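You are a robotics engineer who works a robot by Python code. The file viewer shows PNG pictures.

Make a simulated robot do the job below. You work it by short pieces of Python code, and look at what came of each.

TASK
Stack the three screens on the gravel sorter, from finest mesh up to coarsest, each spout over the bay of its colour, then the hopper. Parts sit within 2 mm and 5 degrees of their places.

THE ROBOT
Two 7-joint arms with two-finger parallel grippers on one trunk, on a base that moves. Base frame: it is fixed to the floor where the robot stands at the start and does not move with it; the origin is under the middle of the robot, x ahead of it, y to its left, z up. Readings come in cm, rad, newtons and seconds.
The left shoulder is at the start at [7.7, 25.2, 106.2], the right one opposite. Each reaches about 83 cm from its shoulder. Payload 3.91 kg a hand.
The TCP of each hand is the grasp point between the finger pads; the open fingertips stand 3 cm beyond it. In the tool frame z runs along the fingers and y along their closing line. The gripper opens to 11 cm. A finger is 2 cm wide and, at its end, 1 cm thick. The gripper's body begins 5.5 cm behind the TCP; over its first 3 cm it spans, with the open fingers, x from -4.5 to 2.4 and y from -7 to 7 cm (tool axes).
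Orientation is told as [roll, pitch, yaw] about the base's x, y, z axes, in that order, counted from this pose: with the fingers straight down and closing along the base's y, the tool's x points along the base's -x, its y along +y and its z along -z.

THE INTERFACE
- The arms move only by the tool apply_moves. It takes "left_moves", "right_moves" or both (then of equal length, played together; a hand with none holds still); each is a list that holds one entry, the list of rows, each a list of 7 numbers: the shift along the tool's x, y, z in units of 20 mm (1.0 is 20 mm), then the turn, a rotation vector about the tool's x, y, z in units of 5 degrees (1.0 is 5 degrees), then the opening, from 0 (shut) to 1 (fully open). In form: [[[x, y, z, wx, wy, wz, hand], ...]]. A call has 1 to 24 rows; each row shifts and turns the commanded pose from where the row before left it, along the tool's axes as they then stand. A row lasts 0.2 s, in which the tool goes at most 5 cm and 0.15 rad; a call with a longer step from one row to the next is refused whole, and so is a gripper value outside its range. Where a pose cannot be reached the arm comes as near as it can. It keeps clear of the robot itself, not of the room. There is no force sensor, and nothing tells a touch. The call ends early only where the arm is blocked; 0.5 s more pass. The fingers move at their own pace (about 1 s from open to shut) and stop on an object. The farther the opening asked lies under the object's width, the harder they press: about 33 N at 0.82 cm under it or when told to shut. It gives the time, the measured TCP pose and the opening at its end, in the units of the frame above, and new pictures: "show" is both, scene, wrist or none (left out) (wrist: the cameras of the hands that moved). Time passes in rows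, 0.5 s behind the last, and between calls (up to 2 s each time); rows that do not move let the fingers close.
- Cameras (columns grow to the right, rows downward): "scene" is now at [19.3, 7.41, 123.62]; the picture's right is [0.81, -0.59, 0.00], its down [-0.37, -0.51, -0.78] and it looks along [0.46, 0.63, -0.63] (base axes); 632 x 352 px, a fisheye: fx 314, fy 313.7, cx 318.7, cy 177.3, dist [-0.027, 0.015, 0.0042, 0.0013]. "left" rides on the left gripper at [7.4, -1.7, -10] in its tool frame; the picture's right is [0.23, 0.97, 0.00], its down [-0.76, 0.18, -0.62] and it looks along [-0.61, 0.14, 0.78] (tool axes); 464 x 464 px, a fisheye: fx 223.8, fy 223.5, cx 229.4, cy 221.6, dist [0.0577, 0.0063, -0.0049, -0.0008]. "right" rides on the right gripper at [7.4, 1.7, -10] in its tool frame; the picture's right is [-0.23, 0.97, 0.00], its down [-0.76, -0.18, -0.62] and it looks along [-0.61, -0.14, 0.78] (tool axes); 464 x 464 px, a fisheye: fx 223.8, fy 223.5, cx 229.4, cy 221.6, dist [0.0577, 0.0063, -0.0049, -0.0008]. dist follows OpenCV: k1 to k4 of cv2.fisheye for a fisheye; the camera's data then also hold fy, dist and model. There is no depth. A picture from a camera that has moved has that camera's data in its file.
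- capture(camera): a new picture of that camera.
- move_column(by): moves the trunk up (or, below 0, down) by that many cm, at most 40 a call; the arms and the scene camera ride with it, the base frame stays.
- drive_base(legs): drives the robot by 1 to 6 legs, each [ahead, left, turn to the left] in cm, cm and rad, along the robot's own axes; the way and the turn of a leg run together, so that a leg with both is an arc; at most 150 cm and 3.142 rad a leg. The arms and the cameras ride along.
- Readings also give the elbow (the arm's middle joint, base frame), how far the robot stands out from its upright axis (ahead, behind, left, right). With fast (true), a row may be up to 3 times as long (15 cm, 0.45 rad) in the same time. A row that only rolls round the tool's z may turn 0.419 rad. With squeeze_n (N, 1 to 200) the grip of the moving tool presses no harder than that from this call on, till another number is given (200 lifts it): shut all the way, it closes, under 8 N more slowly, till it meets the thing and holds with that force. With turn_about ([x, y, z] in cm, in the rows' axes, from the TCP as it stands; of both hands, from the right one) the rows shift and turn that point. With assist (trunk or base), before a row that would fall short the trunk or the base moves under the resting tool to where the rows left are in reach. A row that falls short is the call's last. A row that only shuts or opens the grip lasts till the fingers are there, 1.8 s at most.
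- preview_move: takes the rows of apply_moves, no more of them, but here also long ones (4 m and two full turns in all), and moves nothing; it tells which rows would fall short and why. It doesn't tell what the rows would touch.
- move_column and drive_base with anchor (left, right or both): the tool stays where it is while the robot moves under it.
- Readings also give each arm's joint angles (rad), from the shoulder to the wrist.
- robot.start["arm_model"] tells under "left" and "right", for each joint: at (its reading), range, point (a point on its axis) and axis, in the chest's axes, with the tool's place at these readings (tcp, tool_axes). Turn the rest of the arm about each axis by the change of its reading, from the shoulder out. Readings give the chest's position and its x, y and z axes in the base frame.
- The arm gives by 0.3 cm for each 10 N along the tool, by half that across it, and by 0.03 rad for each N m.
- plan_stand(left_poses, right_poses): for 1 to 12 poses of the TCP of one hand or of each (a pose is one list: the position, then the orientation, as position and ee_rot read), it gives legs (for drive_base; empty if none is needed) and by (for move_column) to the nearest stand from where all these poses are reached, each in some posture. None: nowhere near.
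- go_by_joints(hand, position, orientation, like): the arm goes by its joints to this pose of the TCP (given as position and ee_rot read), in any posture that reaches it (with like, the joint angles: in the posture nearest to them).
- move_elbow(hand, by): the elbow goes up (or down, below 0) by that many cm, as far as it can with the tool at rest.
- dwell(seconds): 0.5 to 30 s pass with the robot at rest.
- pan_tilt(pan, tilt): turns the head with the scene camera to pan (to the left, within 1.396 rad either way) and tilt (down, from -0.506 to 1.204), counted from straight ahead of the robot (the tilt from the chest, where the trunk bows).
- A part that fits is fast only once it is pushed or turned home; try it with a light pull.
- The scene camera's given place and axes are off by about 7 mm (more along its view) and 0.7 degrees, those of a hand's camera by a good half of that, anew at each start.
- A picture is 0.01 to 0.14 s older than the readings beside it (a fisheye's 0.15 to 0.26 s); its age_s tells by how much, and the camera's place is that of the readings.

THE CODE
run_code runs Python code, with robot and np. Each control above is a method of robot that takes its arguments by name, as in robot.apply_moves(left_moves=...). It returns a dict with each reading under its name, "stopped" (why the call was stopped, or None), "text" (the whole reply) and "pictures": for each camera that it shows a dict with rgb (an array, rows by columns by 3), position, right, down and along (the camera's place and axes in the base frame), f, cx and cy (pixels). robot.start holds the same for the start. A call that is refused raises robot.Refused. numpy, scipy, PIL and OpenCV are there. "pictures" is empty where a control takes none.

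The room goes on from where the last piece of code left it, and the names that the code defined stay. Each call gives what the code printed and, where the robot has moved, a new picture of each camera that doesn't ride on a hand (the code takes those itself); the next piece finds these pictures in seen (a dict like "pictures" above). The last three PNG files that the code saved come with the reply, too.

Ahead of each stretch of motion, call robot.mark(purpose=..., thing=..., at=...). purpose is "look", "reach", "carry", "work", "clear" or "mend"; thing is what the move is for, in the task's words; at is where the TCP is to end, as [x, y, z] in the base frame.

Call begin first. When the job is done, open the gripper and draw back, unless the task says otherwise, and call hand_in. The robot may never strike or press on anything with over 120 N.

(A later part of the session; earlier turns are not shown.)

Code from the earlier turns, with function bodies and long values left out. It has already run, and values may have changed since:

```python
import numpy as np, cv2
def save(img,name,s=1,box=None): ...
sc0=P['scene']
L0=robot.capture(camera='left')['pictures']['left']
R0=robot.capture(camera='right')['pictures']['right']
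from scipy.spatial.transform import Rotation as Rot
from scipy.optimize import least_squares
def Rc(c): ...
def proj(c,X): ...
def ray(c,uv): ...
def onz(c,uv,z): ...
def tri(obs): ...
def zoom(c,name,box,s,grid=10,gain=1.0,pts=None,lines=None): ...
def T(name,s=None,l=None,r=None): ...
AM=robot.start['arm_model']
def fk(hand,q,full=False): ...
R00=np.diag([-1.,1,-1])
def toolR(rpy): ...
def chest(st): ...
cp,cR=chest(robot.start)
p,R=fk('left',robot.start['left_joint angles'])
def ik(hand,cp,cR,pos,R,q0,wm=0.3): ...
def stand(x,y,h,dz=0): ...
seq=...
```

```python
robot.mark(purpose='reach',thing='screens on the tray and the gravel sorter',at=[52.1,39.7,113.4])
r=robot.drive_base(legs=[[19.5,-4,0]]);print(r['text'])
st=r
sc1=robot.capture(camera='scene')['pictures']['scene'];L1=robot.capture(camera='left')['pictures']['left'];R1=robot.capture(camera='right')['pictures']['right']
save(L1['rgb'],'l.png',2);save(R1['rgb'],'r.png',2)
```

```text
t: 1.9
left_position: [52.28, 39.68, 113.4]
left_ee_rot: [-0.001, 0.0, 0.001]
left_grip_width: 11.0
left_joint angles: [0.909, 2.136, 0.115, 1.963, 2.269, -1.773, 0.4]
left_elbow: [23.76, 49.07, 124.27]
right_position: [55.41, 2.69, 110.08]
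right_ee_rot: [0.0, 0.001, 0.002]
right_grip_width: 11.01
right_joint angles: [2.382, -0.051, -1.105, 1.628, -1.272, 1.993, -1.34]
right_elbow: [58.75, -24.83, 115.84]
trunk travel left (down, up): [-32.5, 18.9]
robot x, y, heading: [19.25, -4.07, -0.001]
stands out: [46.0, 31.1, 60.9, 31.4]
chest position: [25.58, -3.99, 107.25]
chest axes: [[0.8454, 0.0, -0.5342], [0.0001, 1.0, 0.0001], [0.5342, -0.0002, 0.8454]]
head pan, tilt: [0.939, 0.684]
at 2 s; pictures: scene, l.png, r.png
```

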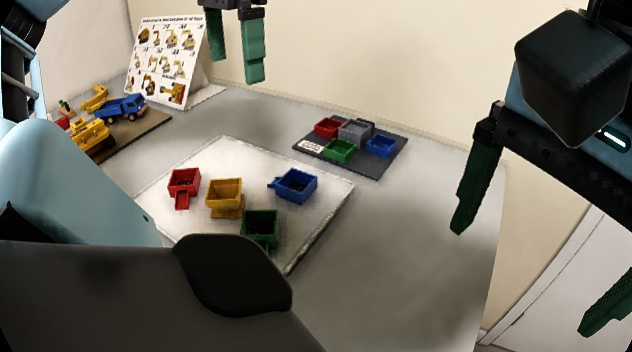

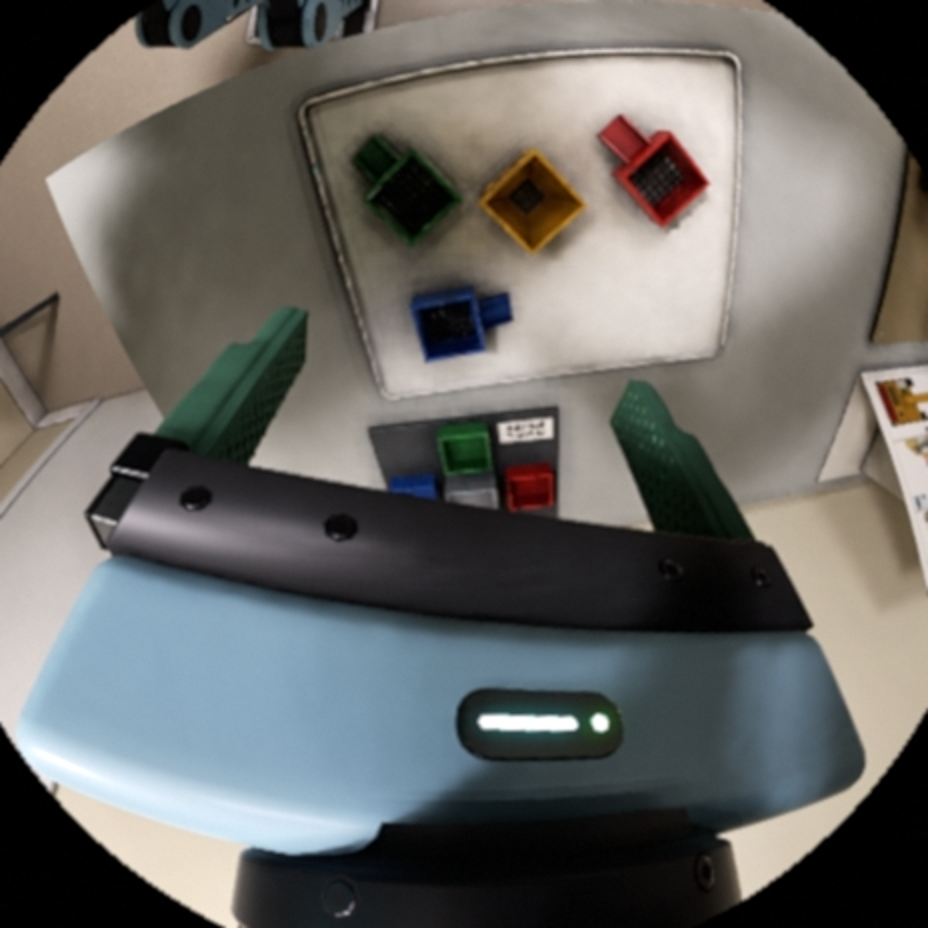

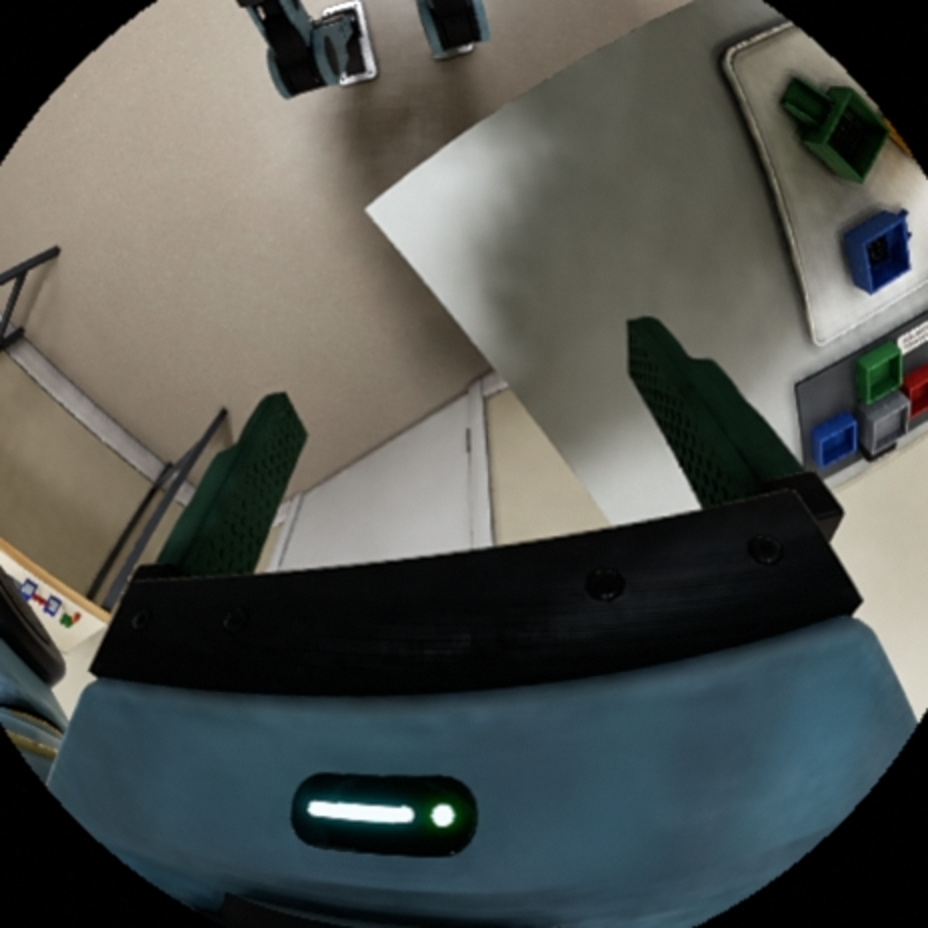

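```python
def cap(cam,n=6):
    cs=[robot.capture(camera=cam)['pictures'][cam] for _ in range(n)]
    c=dict(cs[-1]);c['rgb']=np.mean([x['rgb'].astype(float) for x in cs],0)
    c['sd']=float(np.std([x['rgb'].astype(float) for x in cs],0).mean())
    return c
L1=cap('left');sc1=cap('scene');R1=cap('right');print(L1['sd'],sc1['sd'],L1['position'])
zoom(L1,'l.png',(170,50,360,190),7,gain=2.0)
zoom(sc1,'a.png',(285,105,415,185),10,gain=1.3)
zoom(R1,'r.png',(390,95,464,245),8,gain=1.6)
```

```text
3.910119083432321 0.6896614698075384 [ 44.81  37.93 123.54]
at 2 s; pictures: l.png, a.png, r.png
```

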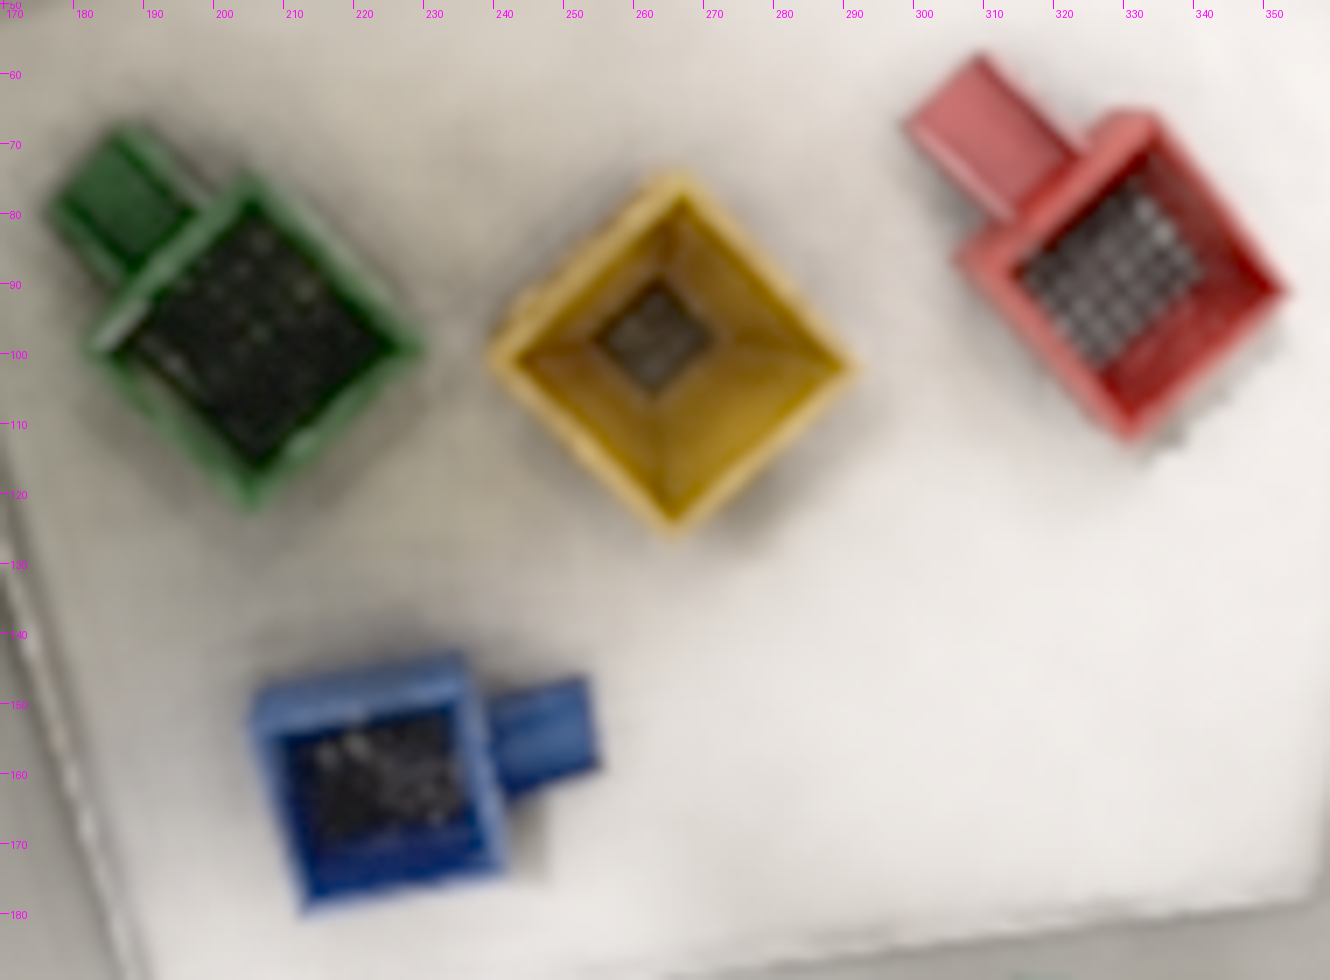

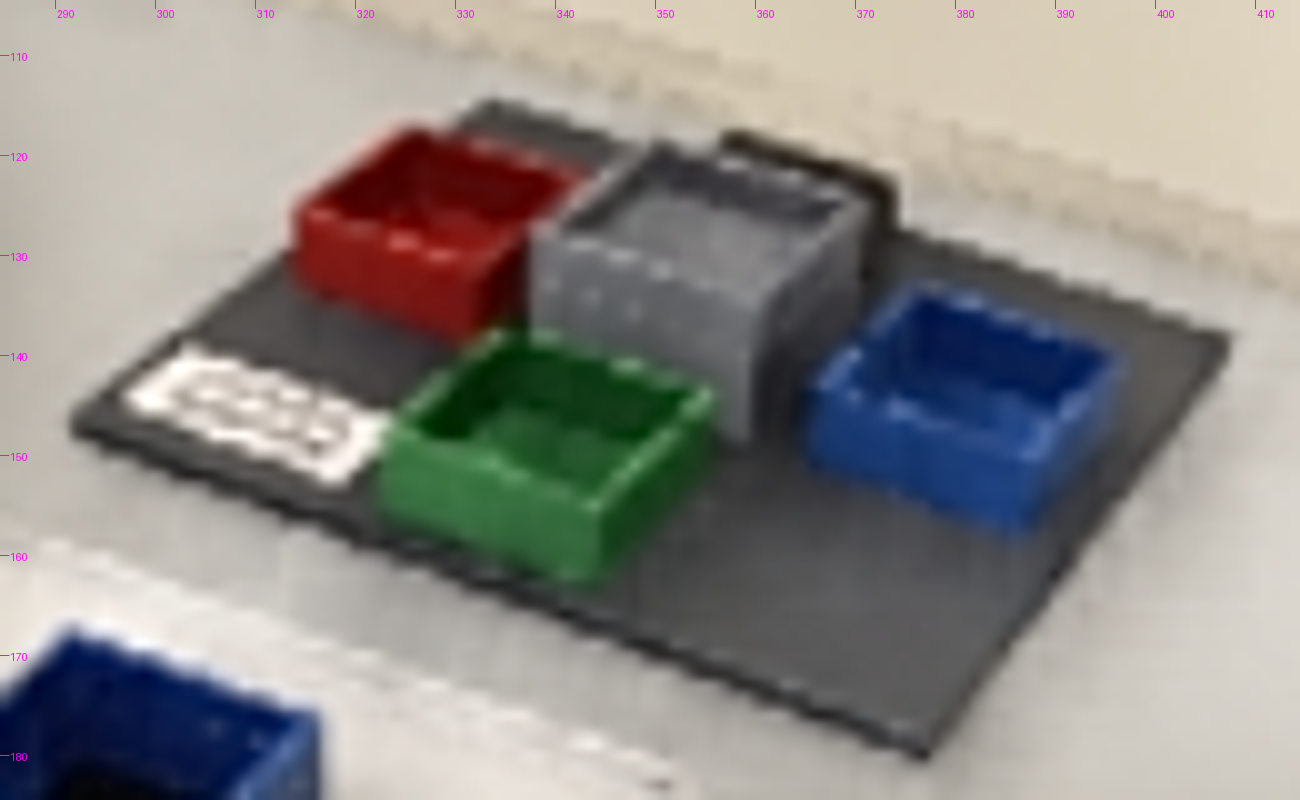

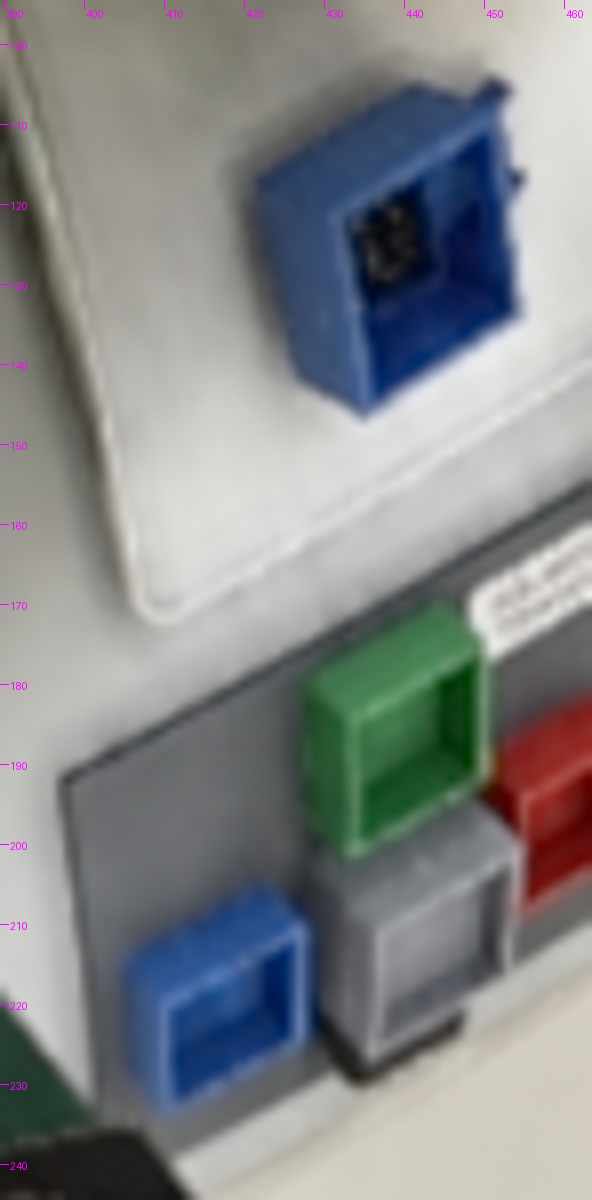

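```python
zoom(sc1,'a.png',(160,160,325,255),8,gain=1.4)
zoom(L1,'l.png',(178,195,290,265),11,gain=1.5)
```

```text
at 2 s; pictures: a.png, l.png
```

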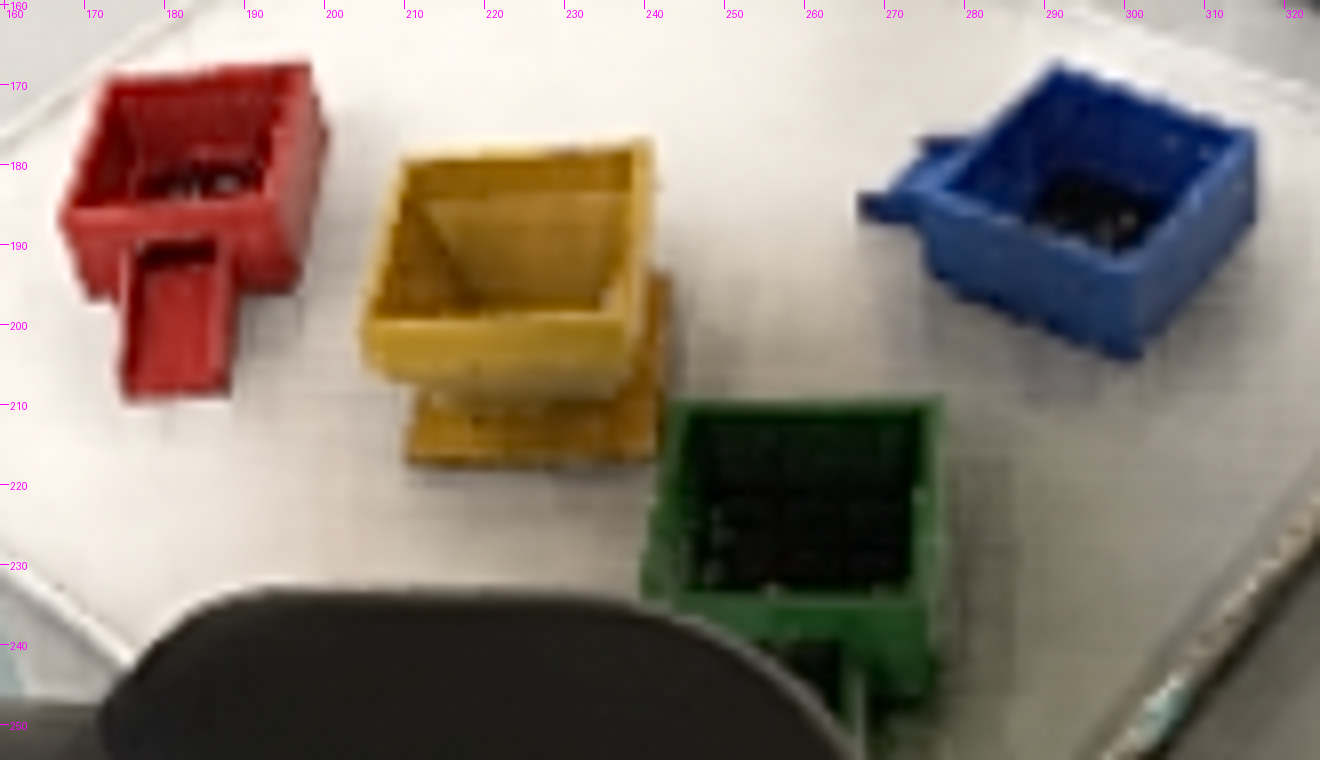

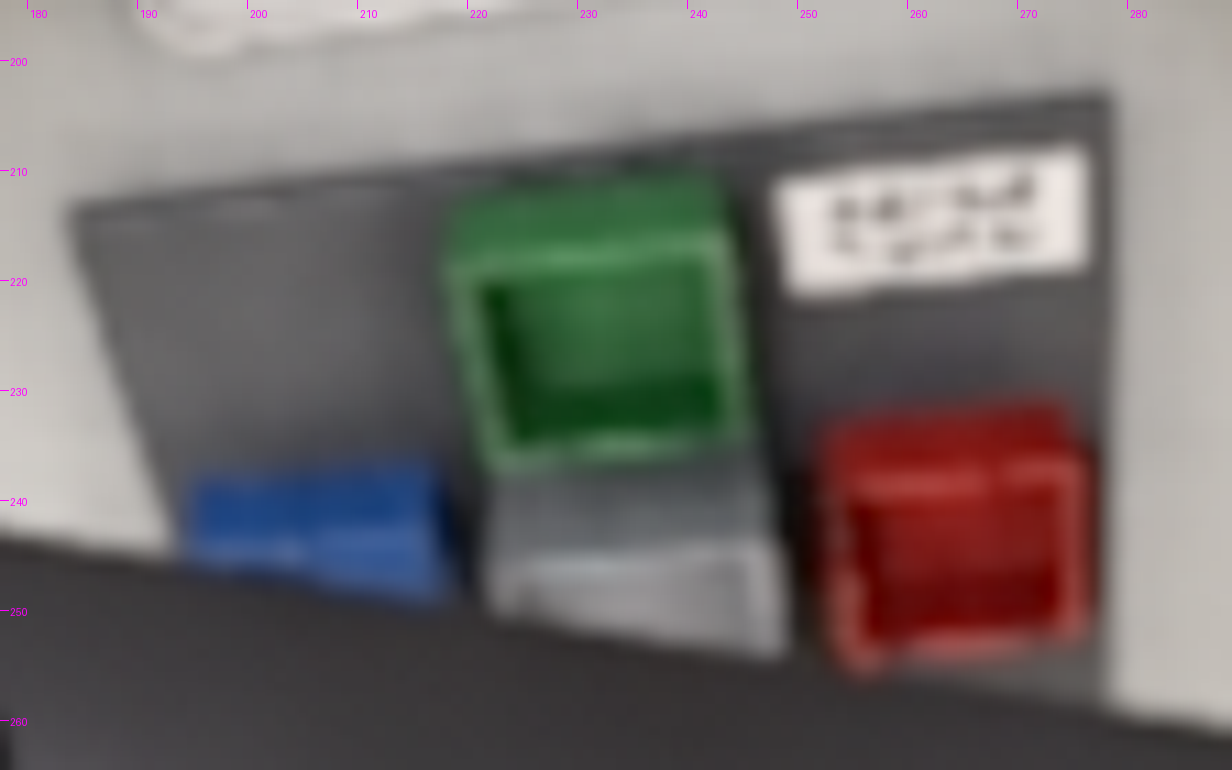

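```python
V={'sc0':('scene',sc0),'sc1':('scene',sc1),'L0':('left',L0),'L1':('left',L1),'R0':('right',R0),'R1':('right',R1)}
SG=np.array([(1,1),(-1,1),(-1,-1),(1,-1)],float)
OBS=[]
def add(v,o,lev,uvs,w=1):
    for i,u in enumerate(uvs):
        if u is not None: OBS.append((v,o,lev,i,np.array(u,float),w))
add('sc0','g','top',[(386.5,197.5),(380.8,177.3),(350.7,177.8),(353.5,198)])
add('L0','g','top',[(150.2,196.2),(170.3,212.5),(187.5,195.5),(166.3,179.5)])
add('R0','g','top',[(381.5,182.5),(397.8,193.5),(414.5,171),(397.5,158.5)])
add('L1','g','top',[(181.6,99.8),(205.2,122.6),(230.5,99.5),(204.5,74)])
add('sc1','g','top',[(275.5,235),(277.3,209),(243,209.5),None])
add('sc0','y','top',[(346,168),(341,150.7),(311,151.7),(313.7,169.5)])
add('L0','y','top',[(192.3,201),(216,218.3),(236.7,199.7),(213,181)])
add('R0','y','top',[(424,172.5),(439.3,183),(455,159.7),(441,147.5)])
add('L1','y','top',[(238.8,100.9),(265.5,126.9),(292.4,102.4),(266.4,73.5)])
add('sc1','y','top',[(238.5,199),(241,176.5),(209.5,179),(204,200.5)])
add('sc0','r','top',[(292.7,157),(290.5,143),(264.3,145),(265.3,159.5)])
add('L0','r','top',[(253,185.5),(271.7,202.3),(292.3,183.7),(273.3,166.5)])
add('L1','r','top',[(310.2,88.4),(330.9,113),(354.2,91.2),(333.8,65.2)])
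add('sc1','r','top',[(193.7,185.3),(198.3,167),(172.7,169),(166.5,186.5)])
add('sc0','b','top',[(370.3,156.7),(395.7,164),(403.7,151),(379.3,144)])
add('L0','b','top',[(197,229),(173,232),None,None])
add('R0','b','top',[(416.8,202.5),(396.5,213.5),(399,229.3),(418.5,218)])
add('L1','b','top',[(236.6,147.4),(204.9,152),(212.6,180.6),(241.9,174.5)])
add('sc1','b','top',[(274.3,184.5),(300.7,194),(316.7,175.8),(291.5,166.7)])
add('R1','b','top',[(451.3,108.5),(431,120.5),(435,147),(454.7,134)])
add('sc0','t','top',[(414,106),(407,114),(427,119),(433,110.5)],.6)
add('sc1','t','top',[(349,118.3),(337.3,128.5),(360.5,135.3),(371,124.5)])
add('R1','t','top',[(453.3,217.5),(454.5,200),(436,209.5),(435.5,227)])
add('L1','t','top',[None,(248,243.3),(221.7,245.7),None])
add('sc0','g','bot',[(385,208),None,None,(353.7,209.5)]);add('L0','g','bot',[None,None,(189.5,191.5),(169,174)]);add('R0','g','bot',[(374.5,176.5),None,None,(390.7,153.5)])
add('sc0','r','bot',[(293,168),None,None,(266,171.5)]);add('L0','r','bot',[(251,179.5),None,None,(271,161)]);add('sc1','r','bot',[(196.5,195.5),None,None,(170.3,196.7)])
add('sc1','b','bot',[(276,194.5),(301.5,205),(316.7,186),None]);add('R1','b','bot',[(442,105),(421.3,117),(426.5,141.5),None]);add('R0','b','bot',[(409.5,195),(390,206),None,None])
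add('sc0','y','bot',[(344,185.5),None,None,(314.5,188)]);add('sc1','y','bot',[(241.5,217.5),None,None,(210,217.8)]);add('L0','y','bot',[None,None,None,(214.5,173)]);add('R0','y','bot',[(413,163),None,None,(428,140)])
def corr(c,d):
    R=Rc(c);u,s,vt=np.linalg.svd(R);R=u@vt
    o=dict(c);o['position']=c['position']+R@d[:3];R2=R@Rot.from_rotvec(d[3:]).as_matrix()
    o['right'],o['down'],o['along']=R2.T;return o
par=dict(gx=50,gy=35.4,ga=-2.15,rx=43,ry=53.9,ra=-2.04,yx=48,yy=44,ya=-2.1,bx=59,by=40,ba=1.92,tx=79,ty=46.5,ta=.39,w=2.65,wy=2.9,zt=88.2,zb=85.4,zyt=89.8,zyb=85.5,ztt=89)
def corner(p,o,lev,i):
    w=p['wy'] if (o=='y' and lev=='top') else p['w']
    z=p['ztt'] if o=='t' else p[('zy' if o=='y' else 'z')+lev[0]]
    a=p[o+'a'];s=SG[i]*w
    return np.array([p[o+'x']+np.cos(a)*s[0]-np.sin(a)*s[1],p[o+'y']+np.sin(a)*s[0]+np.cos(a)*s[1],z])
keys=list(par);cams=['left','right','scene']
SIG={'left':np.r_[.25,.25,.35,[.005]*3],'right':np.r_[.25,.25,.35,[.005]*3],'scene':np.r_[.45,.45,.7,[.009]*3]}
def res(x):
    p=dict(zip(keys,x));D={c:x[len(keys)+6*i:len(keys)+6*i+6] for i,c in enumerate(cams)}
    C={v:corr(c,D[n]) for v,(n,c) in V.items()}
    return np.concatenate([(proj(C[v],corner(p,o,lev,i))[0]-u)*w/.6 for v,o,lev,i,u,w in OBS]+[D[c]/SIG[c] for c in cams])
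s=least_squares(res,np.r_[list(par.values()),np.zeros(18)],loss='soft_l1')
par=dict(zip(keys,s.x));D={c:s.x[len(keys)+6*i:len(keys)+6*i+6] for i,c in enumerate(cams)}
sd=np.sqrt(np.diag(np.linalg.inv(s.jac.T@s.jac)))
print({k:(round(float(np.degrees(v) if k[-1]=='a' else v),2),round(float(e),2)) for (k,v),e in zip(par.items(),sd)});print({c:(d[:3],np.degrees(d[3:])) for c,d in D.items()},np.sqrt(np.mean(s.fun**2))*.6)
```

```text
{'gx': (50.31, 0.31), 'gy': (35.42, 0.22), 'ga': (-123.85, 0.01), 'rx': (43.22, 0.32), 'ry': (54.37, 0.24), 'ra': (-117.68, 0.01), 'yx': (48.24, 0.32), 'yy': (44.34, 0.23), 'ya': (-120.38, 0.01), 'bx': (60.67, 0.32), 'by': (40.63, 0.23), 'ba': (114.27, 0.01), 'tx': (81.25, 0.37), 'ty': (48.02, 0.3), 'ta': (20.99, 0.02), 'w': (2.75, 0.01), 'wy': (2.89, 0.02), 'zt': (87.47, 0.35), 'zb': (84.91, 0.35), 'zyt': (89.08, 0.35), 'zyb': (84.93, 0.37), 'ztt': (88.1, 0.41)}
{'left': (array([ 0.  ,  0.18, -0.34]), array([-0.05,  0.04, -0.04])), 'right': (array([-0.01, -0.  ,  0.49]), array([ 0.29, -0.29, -0.21])), 'scene': (array([-0.57,  0.37,  0.03]), array([-0.05,  0.32, -0.11]))} 0.48587869204279865
at 2 s; pictures: none, as the robot has not moved
```

```python
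def Ryaw(deg): return toolR([0,0,np.radians(deg)])
cmd={'p':np.array(st['left_position'],float),'R':toolR(st['left_ee_rot']),'g':1.0}
def rows_from(poses,start=None):
    s=start or cmd;p,R=s['p'].copy(),s['R'].copy();rows=[]
    for P_,R_,g in poses:
        rows.append([float(v) for v in np.r_[R.T@(P_-p)/2,np.degrees(Rot.from_matrix(R.T@R_).as_rotvec())/5,g]]);p,R=np.array(P_,float),R_
    return rows
def pv(way):
    r=robot.preview_move(left_moves=[rows_from([(np.array(w[:3],float),Ryaw(w[3]),1.0) for w in way])]);print(r['text'])
pv([(60.7,40.6,97,-66),(60.7,40.6,88.5,-66),(60.7,40.6,95,-66),(70,44,96,20),(81.2,48,95,111),(81.2,48,91.5,111),(81.2,48,98,111),(43.2,54.4,97,62),(43.2,54.4,88.5,62),(43.2,54.4,98,62),(81.2,48,98,-69),(81.2,48,94,-69),(81.2,48,101,-69),(50.3,35.4,97,56),(50.3,35.4,88.5,56),(50.3,35.4,99,56),(81.2,48,101,21),(81.2,48,97,21),(81.2,48,103,21),(48.2,44.3,98,60),(48.2,44.3,90,60),(81.2,48,104,21),(81.2,48,108,21)])
cp,cR=chest(st)
for pos,yaw in [((81.2,48,91.5),111),((81.2,48,98),-69),((81.2,48,104),21),((81.2,48,108),21),((50.3,35.4,88.5),56)]:
    q0=np.array(st['left_joint angles']);q0[6]+=np.radians(yaw);print(ik('left',cp,cR,np.array(pos),Ryaw(yaw),q0))
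```

```text
every row is in reach
(array([-0.61,  2.34,  0.84,  0.89,  2.06, -1.42,  1.88]), np.float64(0.0007097588004277355), np.float64(0.22923579368542146))
(array([-0.54,  2.37,  0.88,  0.81,  2.05, -1.56, -1.29]), np.float64(0.0009039716421024267), np.float64(0.19745816534568617))
(array([-0.49,  2.44,  0.91,  0.66,  2.04, -1.7 ,  0.22]), np.float64(0.0014462074889531014), np.float64(0.12829739137172114))
(array([-0.5 ,  2.52,  0.95,  0.46,  2.02, -1.81,  0.13]), np.float64(0.0035140876552305182), np.float64(0.041327702117463616))
(array([ 0.85,  1.95, -0.42,  2.46,  1.72, -1.22,  1.71]), np.float64(0.0007081263410527693), np.float64(0.050247283660197706))
at 2 s; pictures: scene
```

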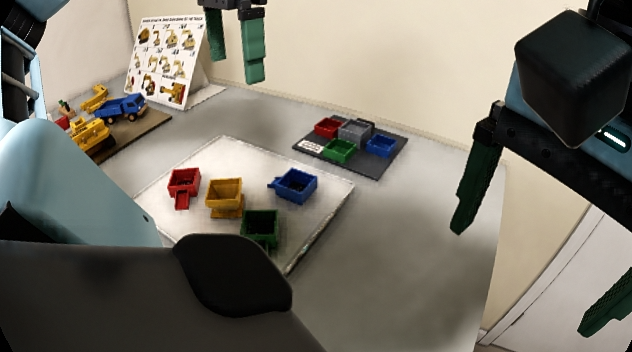

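```python
from scipy.spatial.transform import Slerp
def yaw_of(R): 
    return np.degrees(np.arctan2(-R[1,0],-R[0,0]))
cmd['yaw']=0.0
def ease(n):
    t=np.arange(1,n+1)/n
    return 0.5*t+0.5*(3*t*t-2*t**3)
def line(p,yaw,g=None,n=None,step=3.5,start=None,R=None):
    s=start or cmd;p=np.array(p,float);g=s['g'] if g is None else g
    if n is None: n=max(1,int(np.ceil(max(np.linalg.norm(p-s['p'])/step,1.26*abs(np.radians(yaw-s['yaw']))/0.148))))
    return [(s['p']+(p-s['p'])*t,Ryaw(s['yaw']+(yaw-s['yaw'])*t),s['g']+(g-s['g'])*t) for t in ease(n)]
def run(poses,**kw):
    global st
    rows=rows_from(poses)
    r=robot.apply_moves(left_moves=[rows],**kw);st=r
    cmd['p'],cmd['R'],cmd['g']=np.array(poses[-1][0],float),poses[-1][1],poses[-1][2]
    y=yaw_of(cmd['R']);cmd['yaw']=y
    print('t',r['t'],'stopped',r['stopped'],'pos',r['left_position'],'err',np.array(r['left_position'])-cmd['p'],'rot',np.degrees(r['left_ee_rot']),'w',r['left_grip_width'],'q',r['left_joint angles'],'chest',r['chest position'])
    if r['stopped']: print(r['text'])
    return r
robot.mark(purpose='reach',thing='blue screen (finest mesh)',at=[60.7,40.6,88.5])
run(line((57.5,40.3,102),-40,0.9))
L2=cap('left');V['L2']=('left',L2);print(L2['position'])
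zoom(L2,'l.png',(0,0,464,300),3,grid=20,gain=1.7)
```

```text
t 3.9 stopped None pos [57.32, 40.44, 101.91] err [-0.18  0.14 -0.09] rot [  0.17  -0.11 -40.05] w 9.9 q [0.658, 1.908, 0.152, 2.042, 1.983, -1.632, -0.206] chest [25.56, -3.96, 107.25]
[ 50.47  43.69 112.05]
at 4 s; pictures: scene, l.png
```

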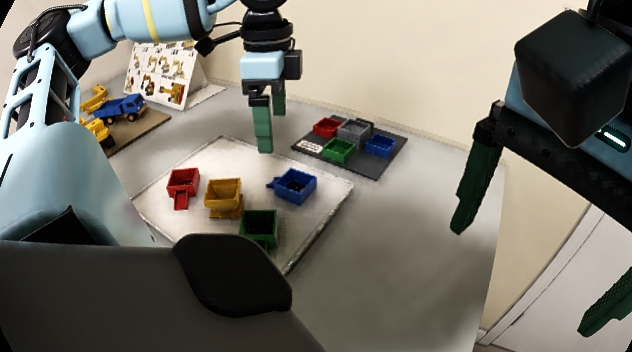

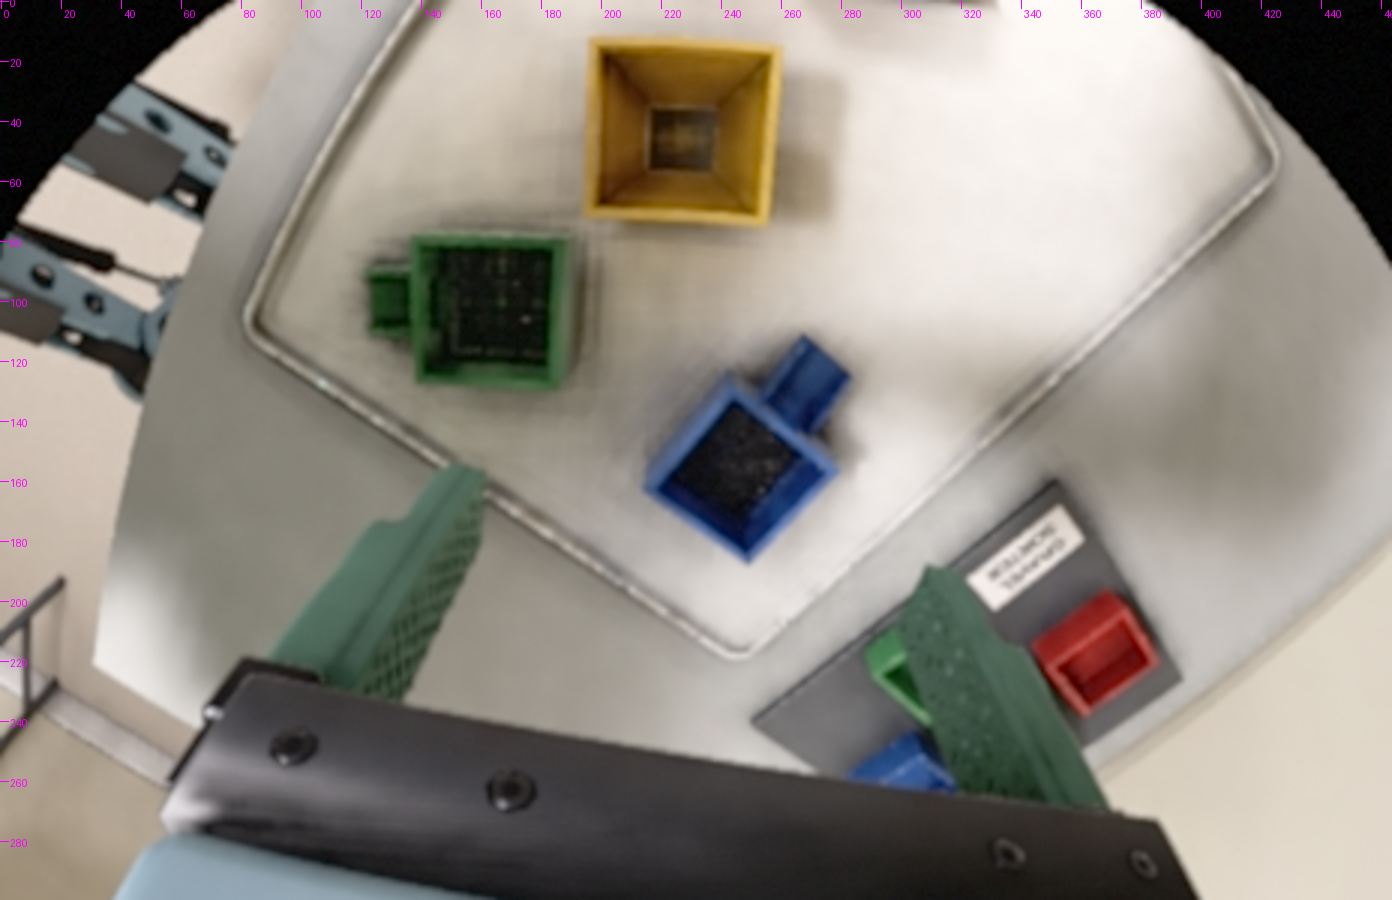

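```python
zoom(L2,'l.png',(115,68,200,138),12,gain=2.4)
zoom(L2,'r.png',(205,105,292,195),11,gain=2.4)
zoom(L2,'a.png',(185,3,272,85),11,gain=1.4)
```

```text
at 4 s; pictures: l.png, r.png, a.png
```

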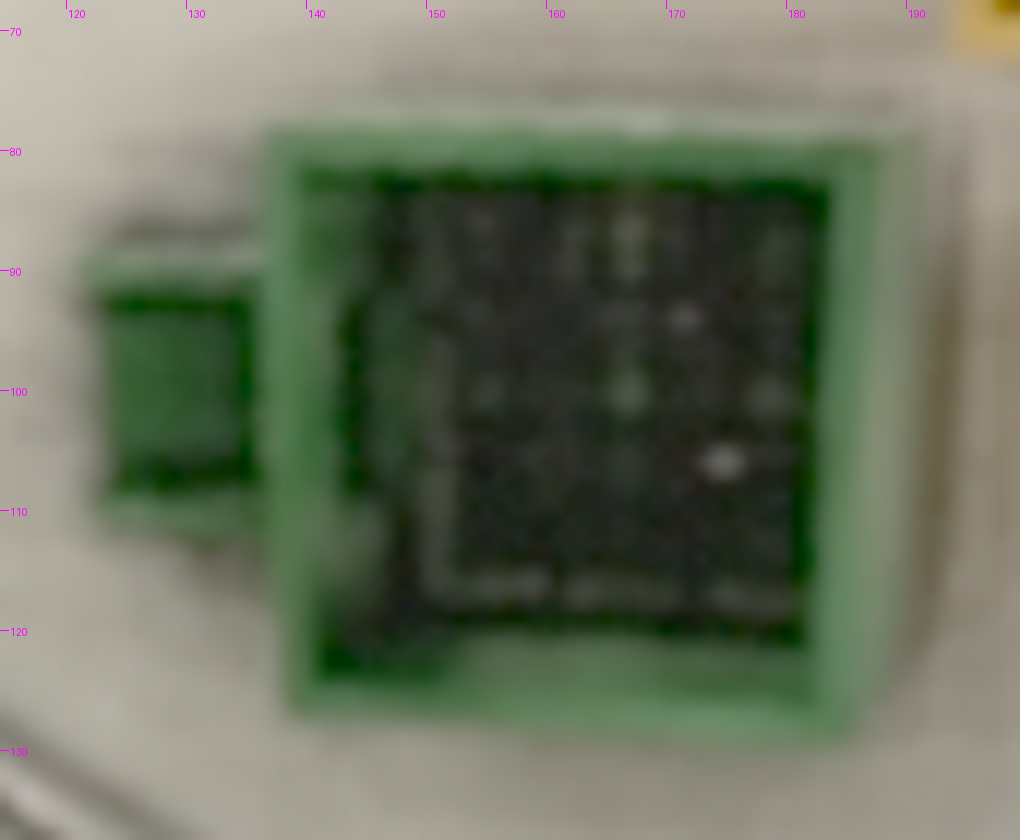

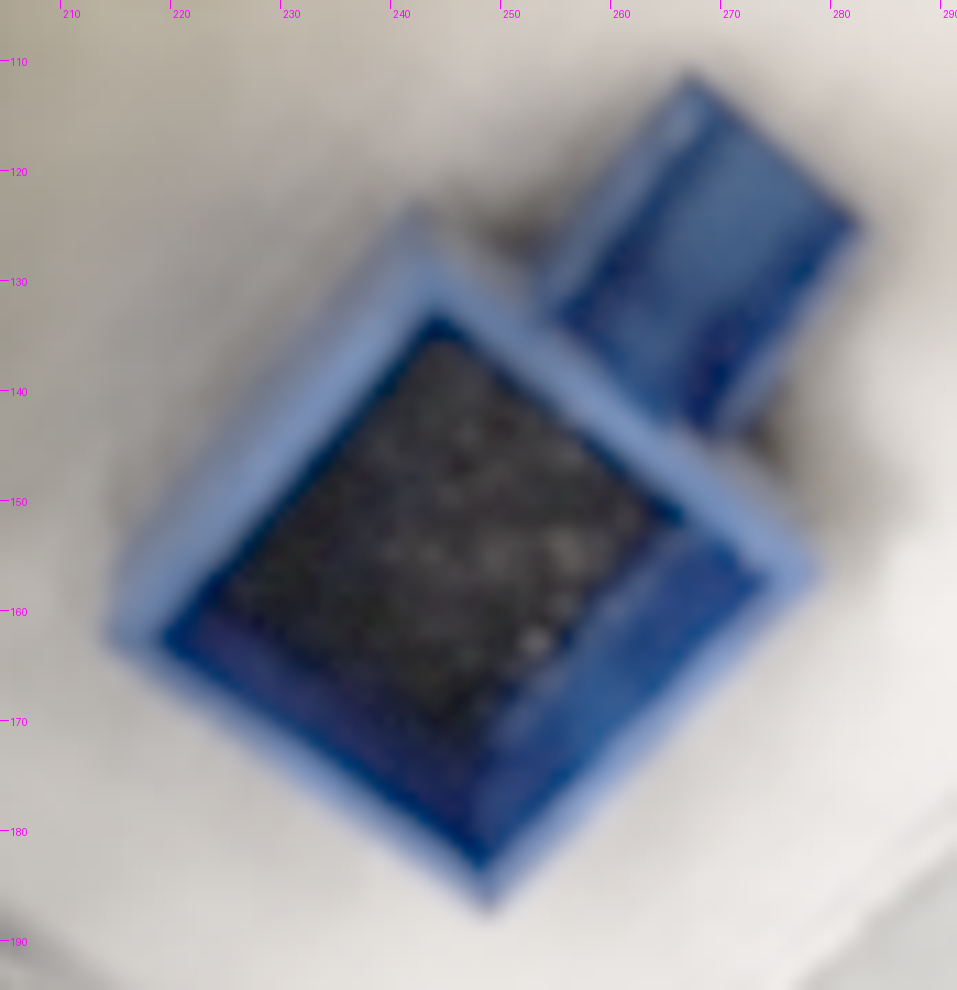

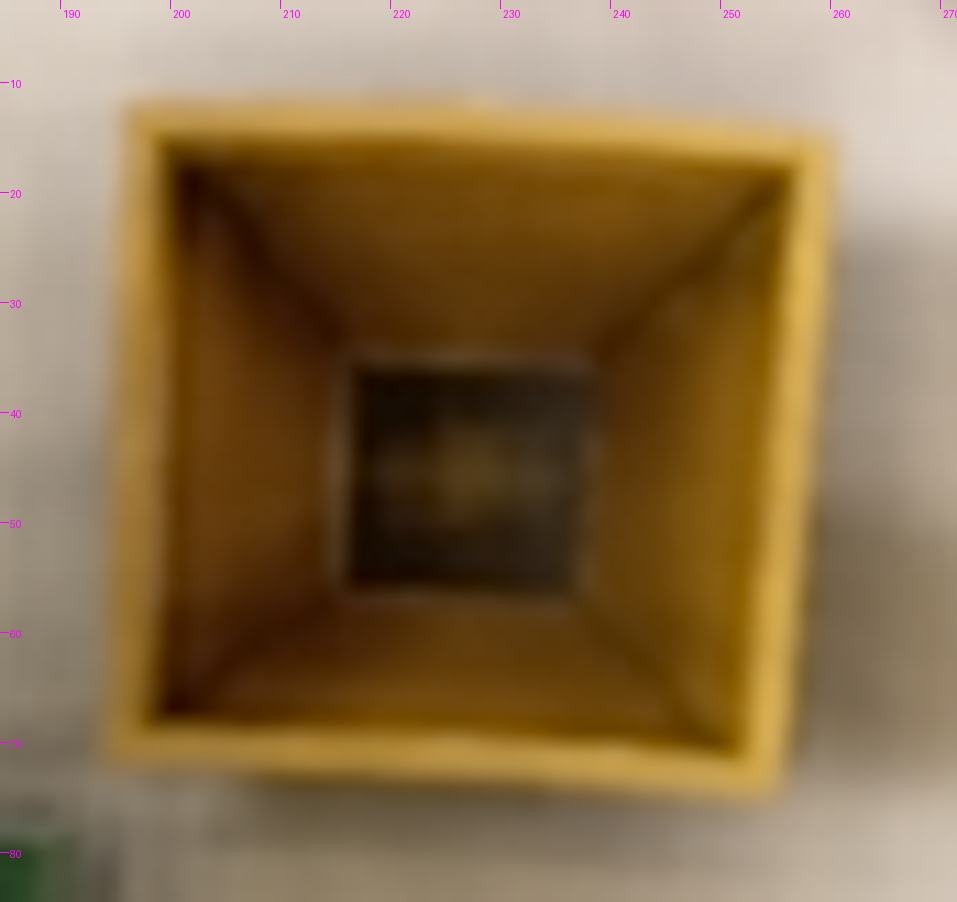

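```python
add('L2','b','top',[(243.2,127.5),(213.5,162.7),(249,187.7),(279.7,156.3)])
add('L2','g','top',[(138,126.7),(186,129.7),(188.3,79.3),(136.5,78)])
add('L2','y','top',[(194,71.7),(255.7,75.3),(260.5,14.7),(195.8,11.7)])
def BA():
    global par,D
    s=least_squares(res,np.r_[list(par.values()),np.concatenate([D[c] for c in cams])],loss='soft_l1')
    par=dict(zip(keys,s.x));D={c:s.x[len(keys)+6*i:len(keys)+6*i+6] for i,c in enumerate(cams)}
    sd=np.sqrt(np.diag(np.linalg.inv(s.jac.T@s.jac)))
    print({k:(round(float(np.degrees(v) if k[-1]=='a' else v),2),round(float(e),2)) for (k,v),e in zip(par.items(),sd)});print({c:(d[:3],np.degrees(d[3:])) for c,d in D.items()},np.sqrt(np.mean(s.fun**2))*.6)
BA()
run(line((par['bx'],par['by'],93),np.degrees(par['ba'])-180,0.72))
L3=cap('left');V['L3']=('left',L3);print(L3['position'])
zoom(L3,'l.png',(0,0,464,300),3,grid=20,gain=1.7)
```

```text
{'gx': (50.51, 0.09), 'gy': (35.58, 0.08), 'ga': (-123.93, 0.01), 'rx': (43.42, 0.11), 'ry': (54.54, 0.1), 'ra': (-117.7, 0.01), 'yx': (48.44, 0.1), 'yy': (44.52, 0.08), 'ya': (-120.31, 0.01), 'bx': (60.86, 0.09), 'by': (40.8, 0.09), 'ba': (114.58, 0.01), 'tx': (81.46, 0.21), 'ty': (48.19, 0.22), 'ta': (20.97, 0.02), 'w': (2.76, 0.01), 'wy': (2.9, 0.02), 'zt': (87.44, 0.3), 'zb': (84.89, 0.31), 'zyt': (89.04, 0.3), 'zyb': (84.9, 0.32), 'ztt': (88.09, 0.36)}
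{'left': (array([ 0.04,  0.23, -0.16]), array([-0.19,  0.13,  0.07])), 'right': (array([0.07, 0.06, 0.62]), array([ 0.26, -0.2 , -0.16])), 'scene': (array([-0.48,  0.31,  0.23]), array([ 0.02,  0.3 , -0.09]))} 0.485894981686276
t 5.3 stopped None pos [60.8, 40.78, 92.94] err [-0.06 -0.02 -0.06] rot [  0.11  -0.23 -65.55] w 7.94 q [0.332, 1.878, 0.215, 2.014, 1.831, -1.417, -0.651] chest [25.54, -3.98, 107.26]
[ 56.11  46.86 103.17]
at 5 s; pictures: scene, l.png
```

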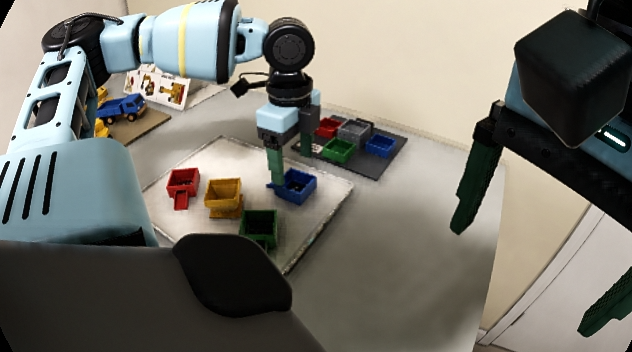

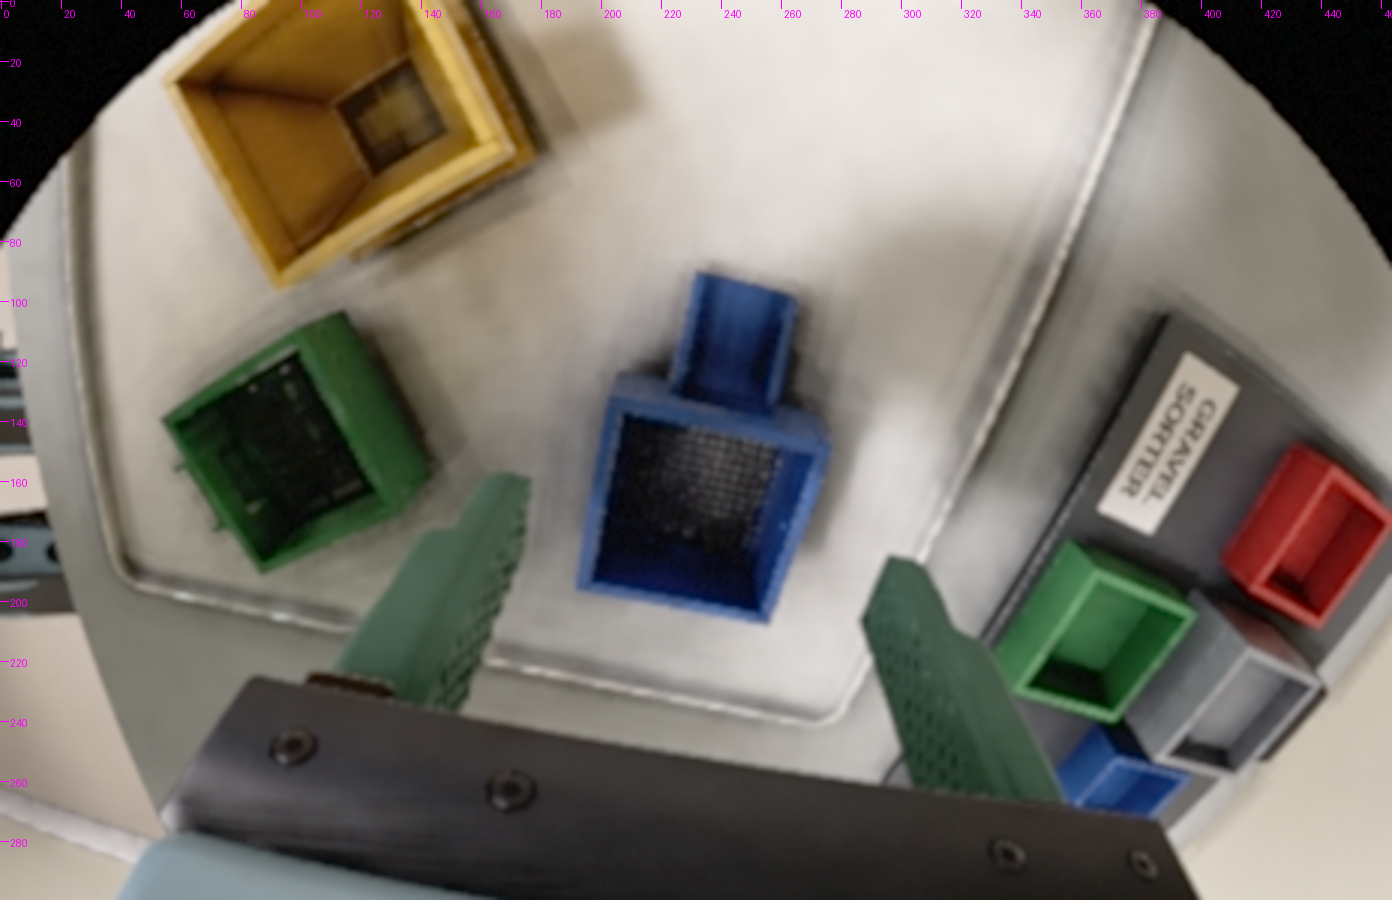

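```python
zoom(L3,'l.png',(180,82,290,215),8,gain=1.6)
zoom(L3,'r.png',(355,175,455,270),11,gain=1.5)
zoom(L3,'a.png',(45,0,190,200),6,gain=1.6)
```

```text
at 5 s; pictures: l.png, r.png, a.png
```

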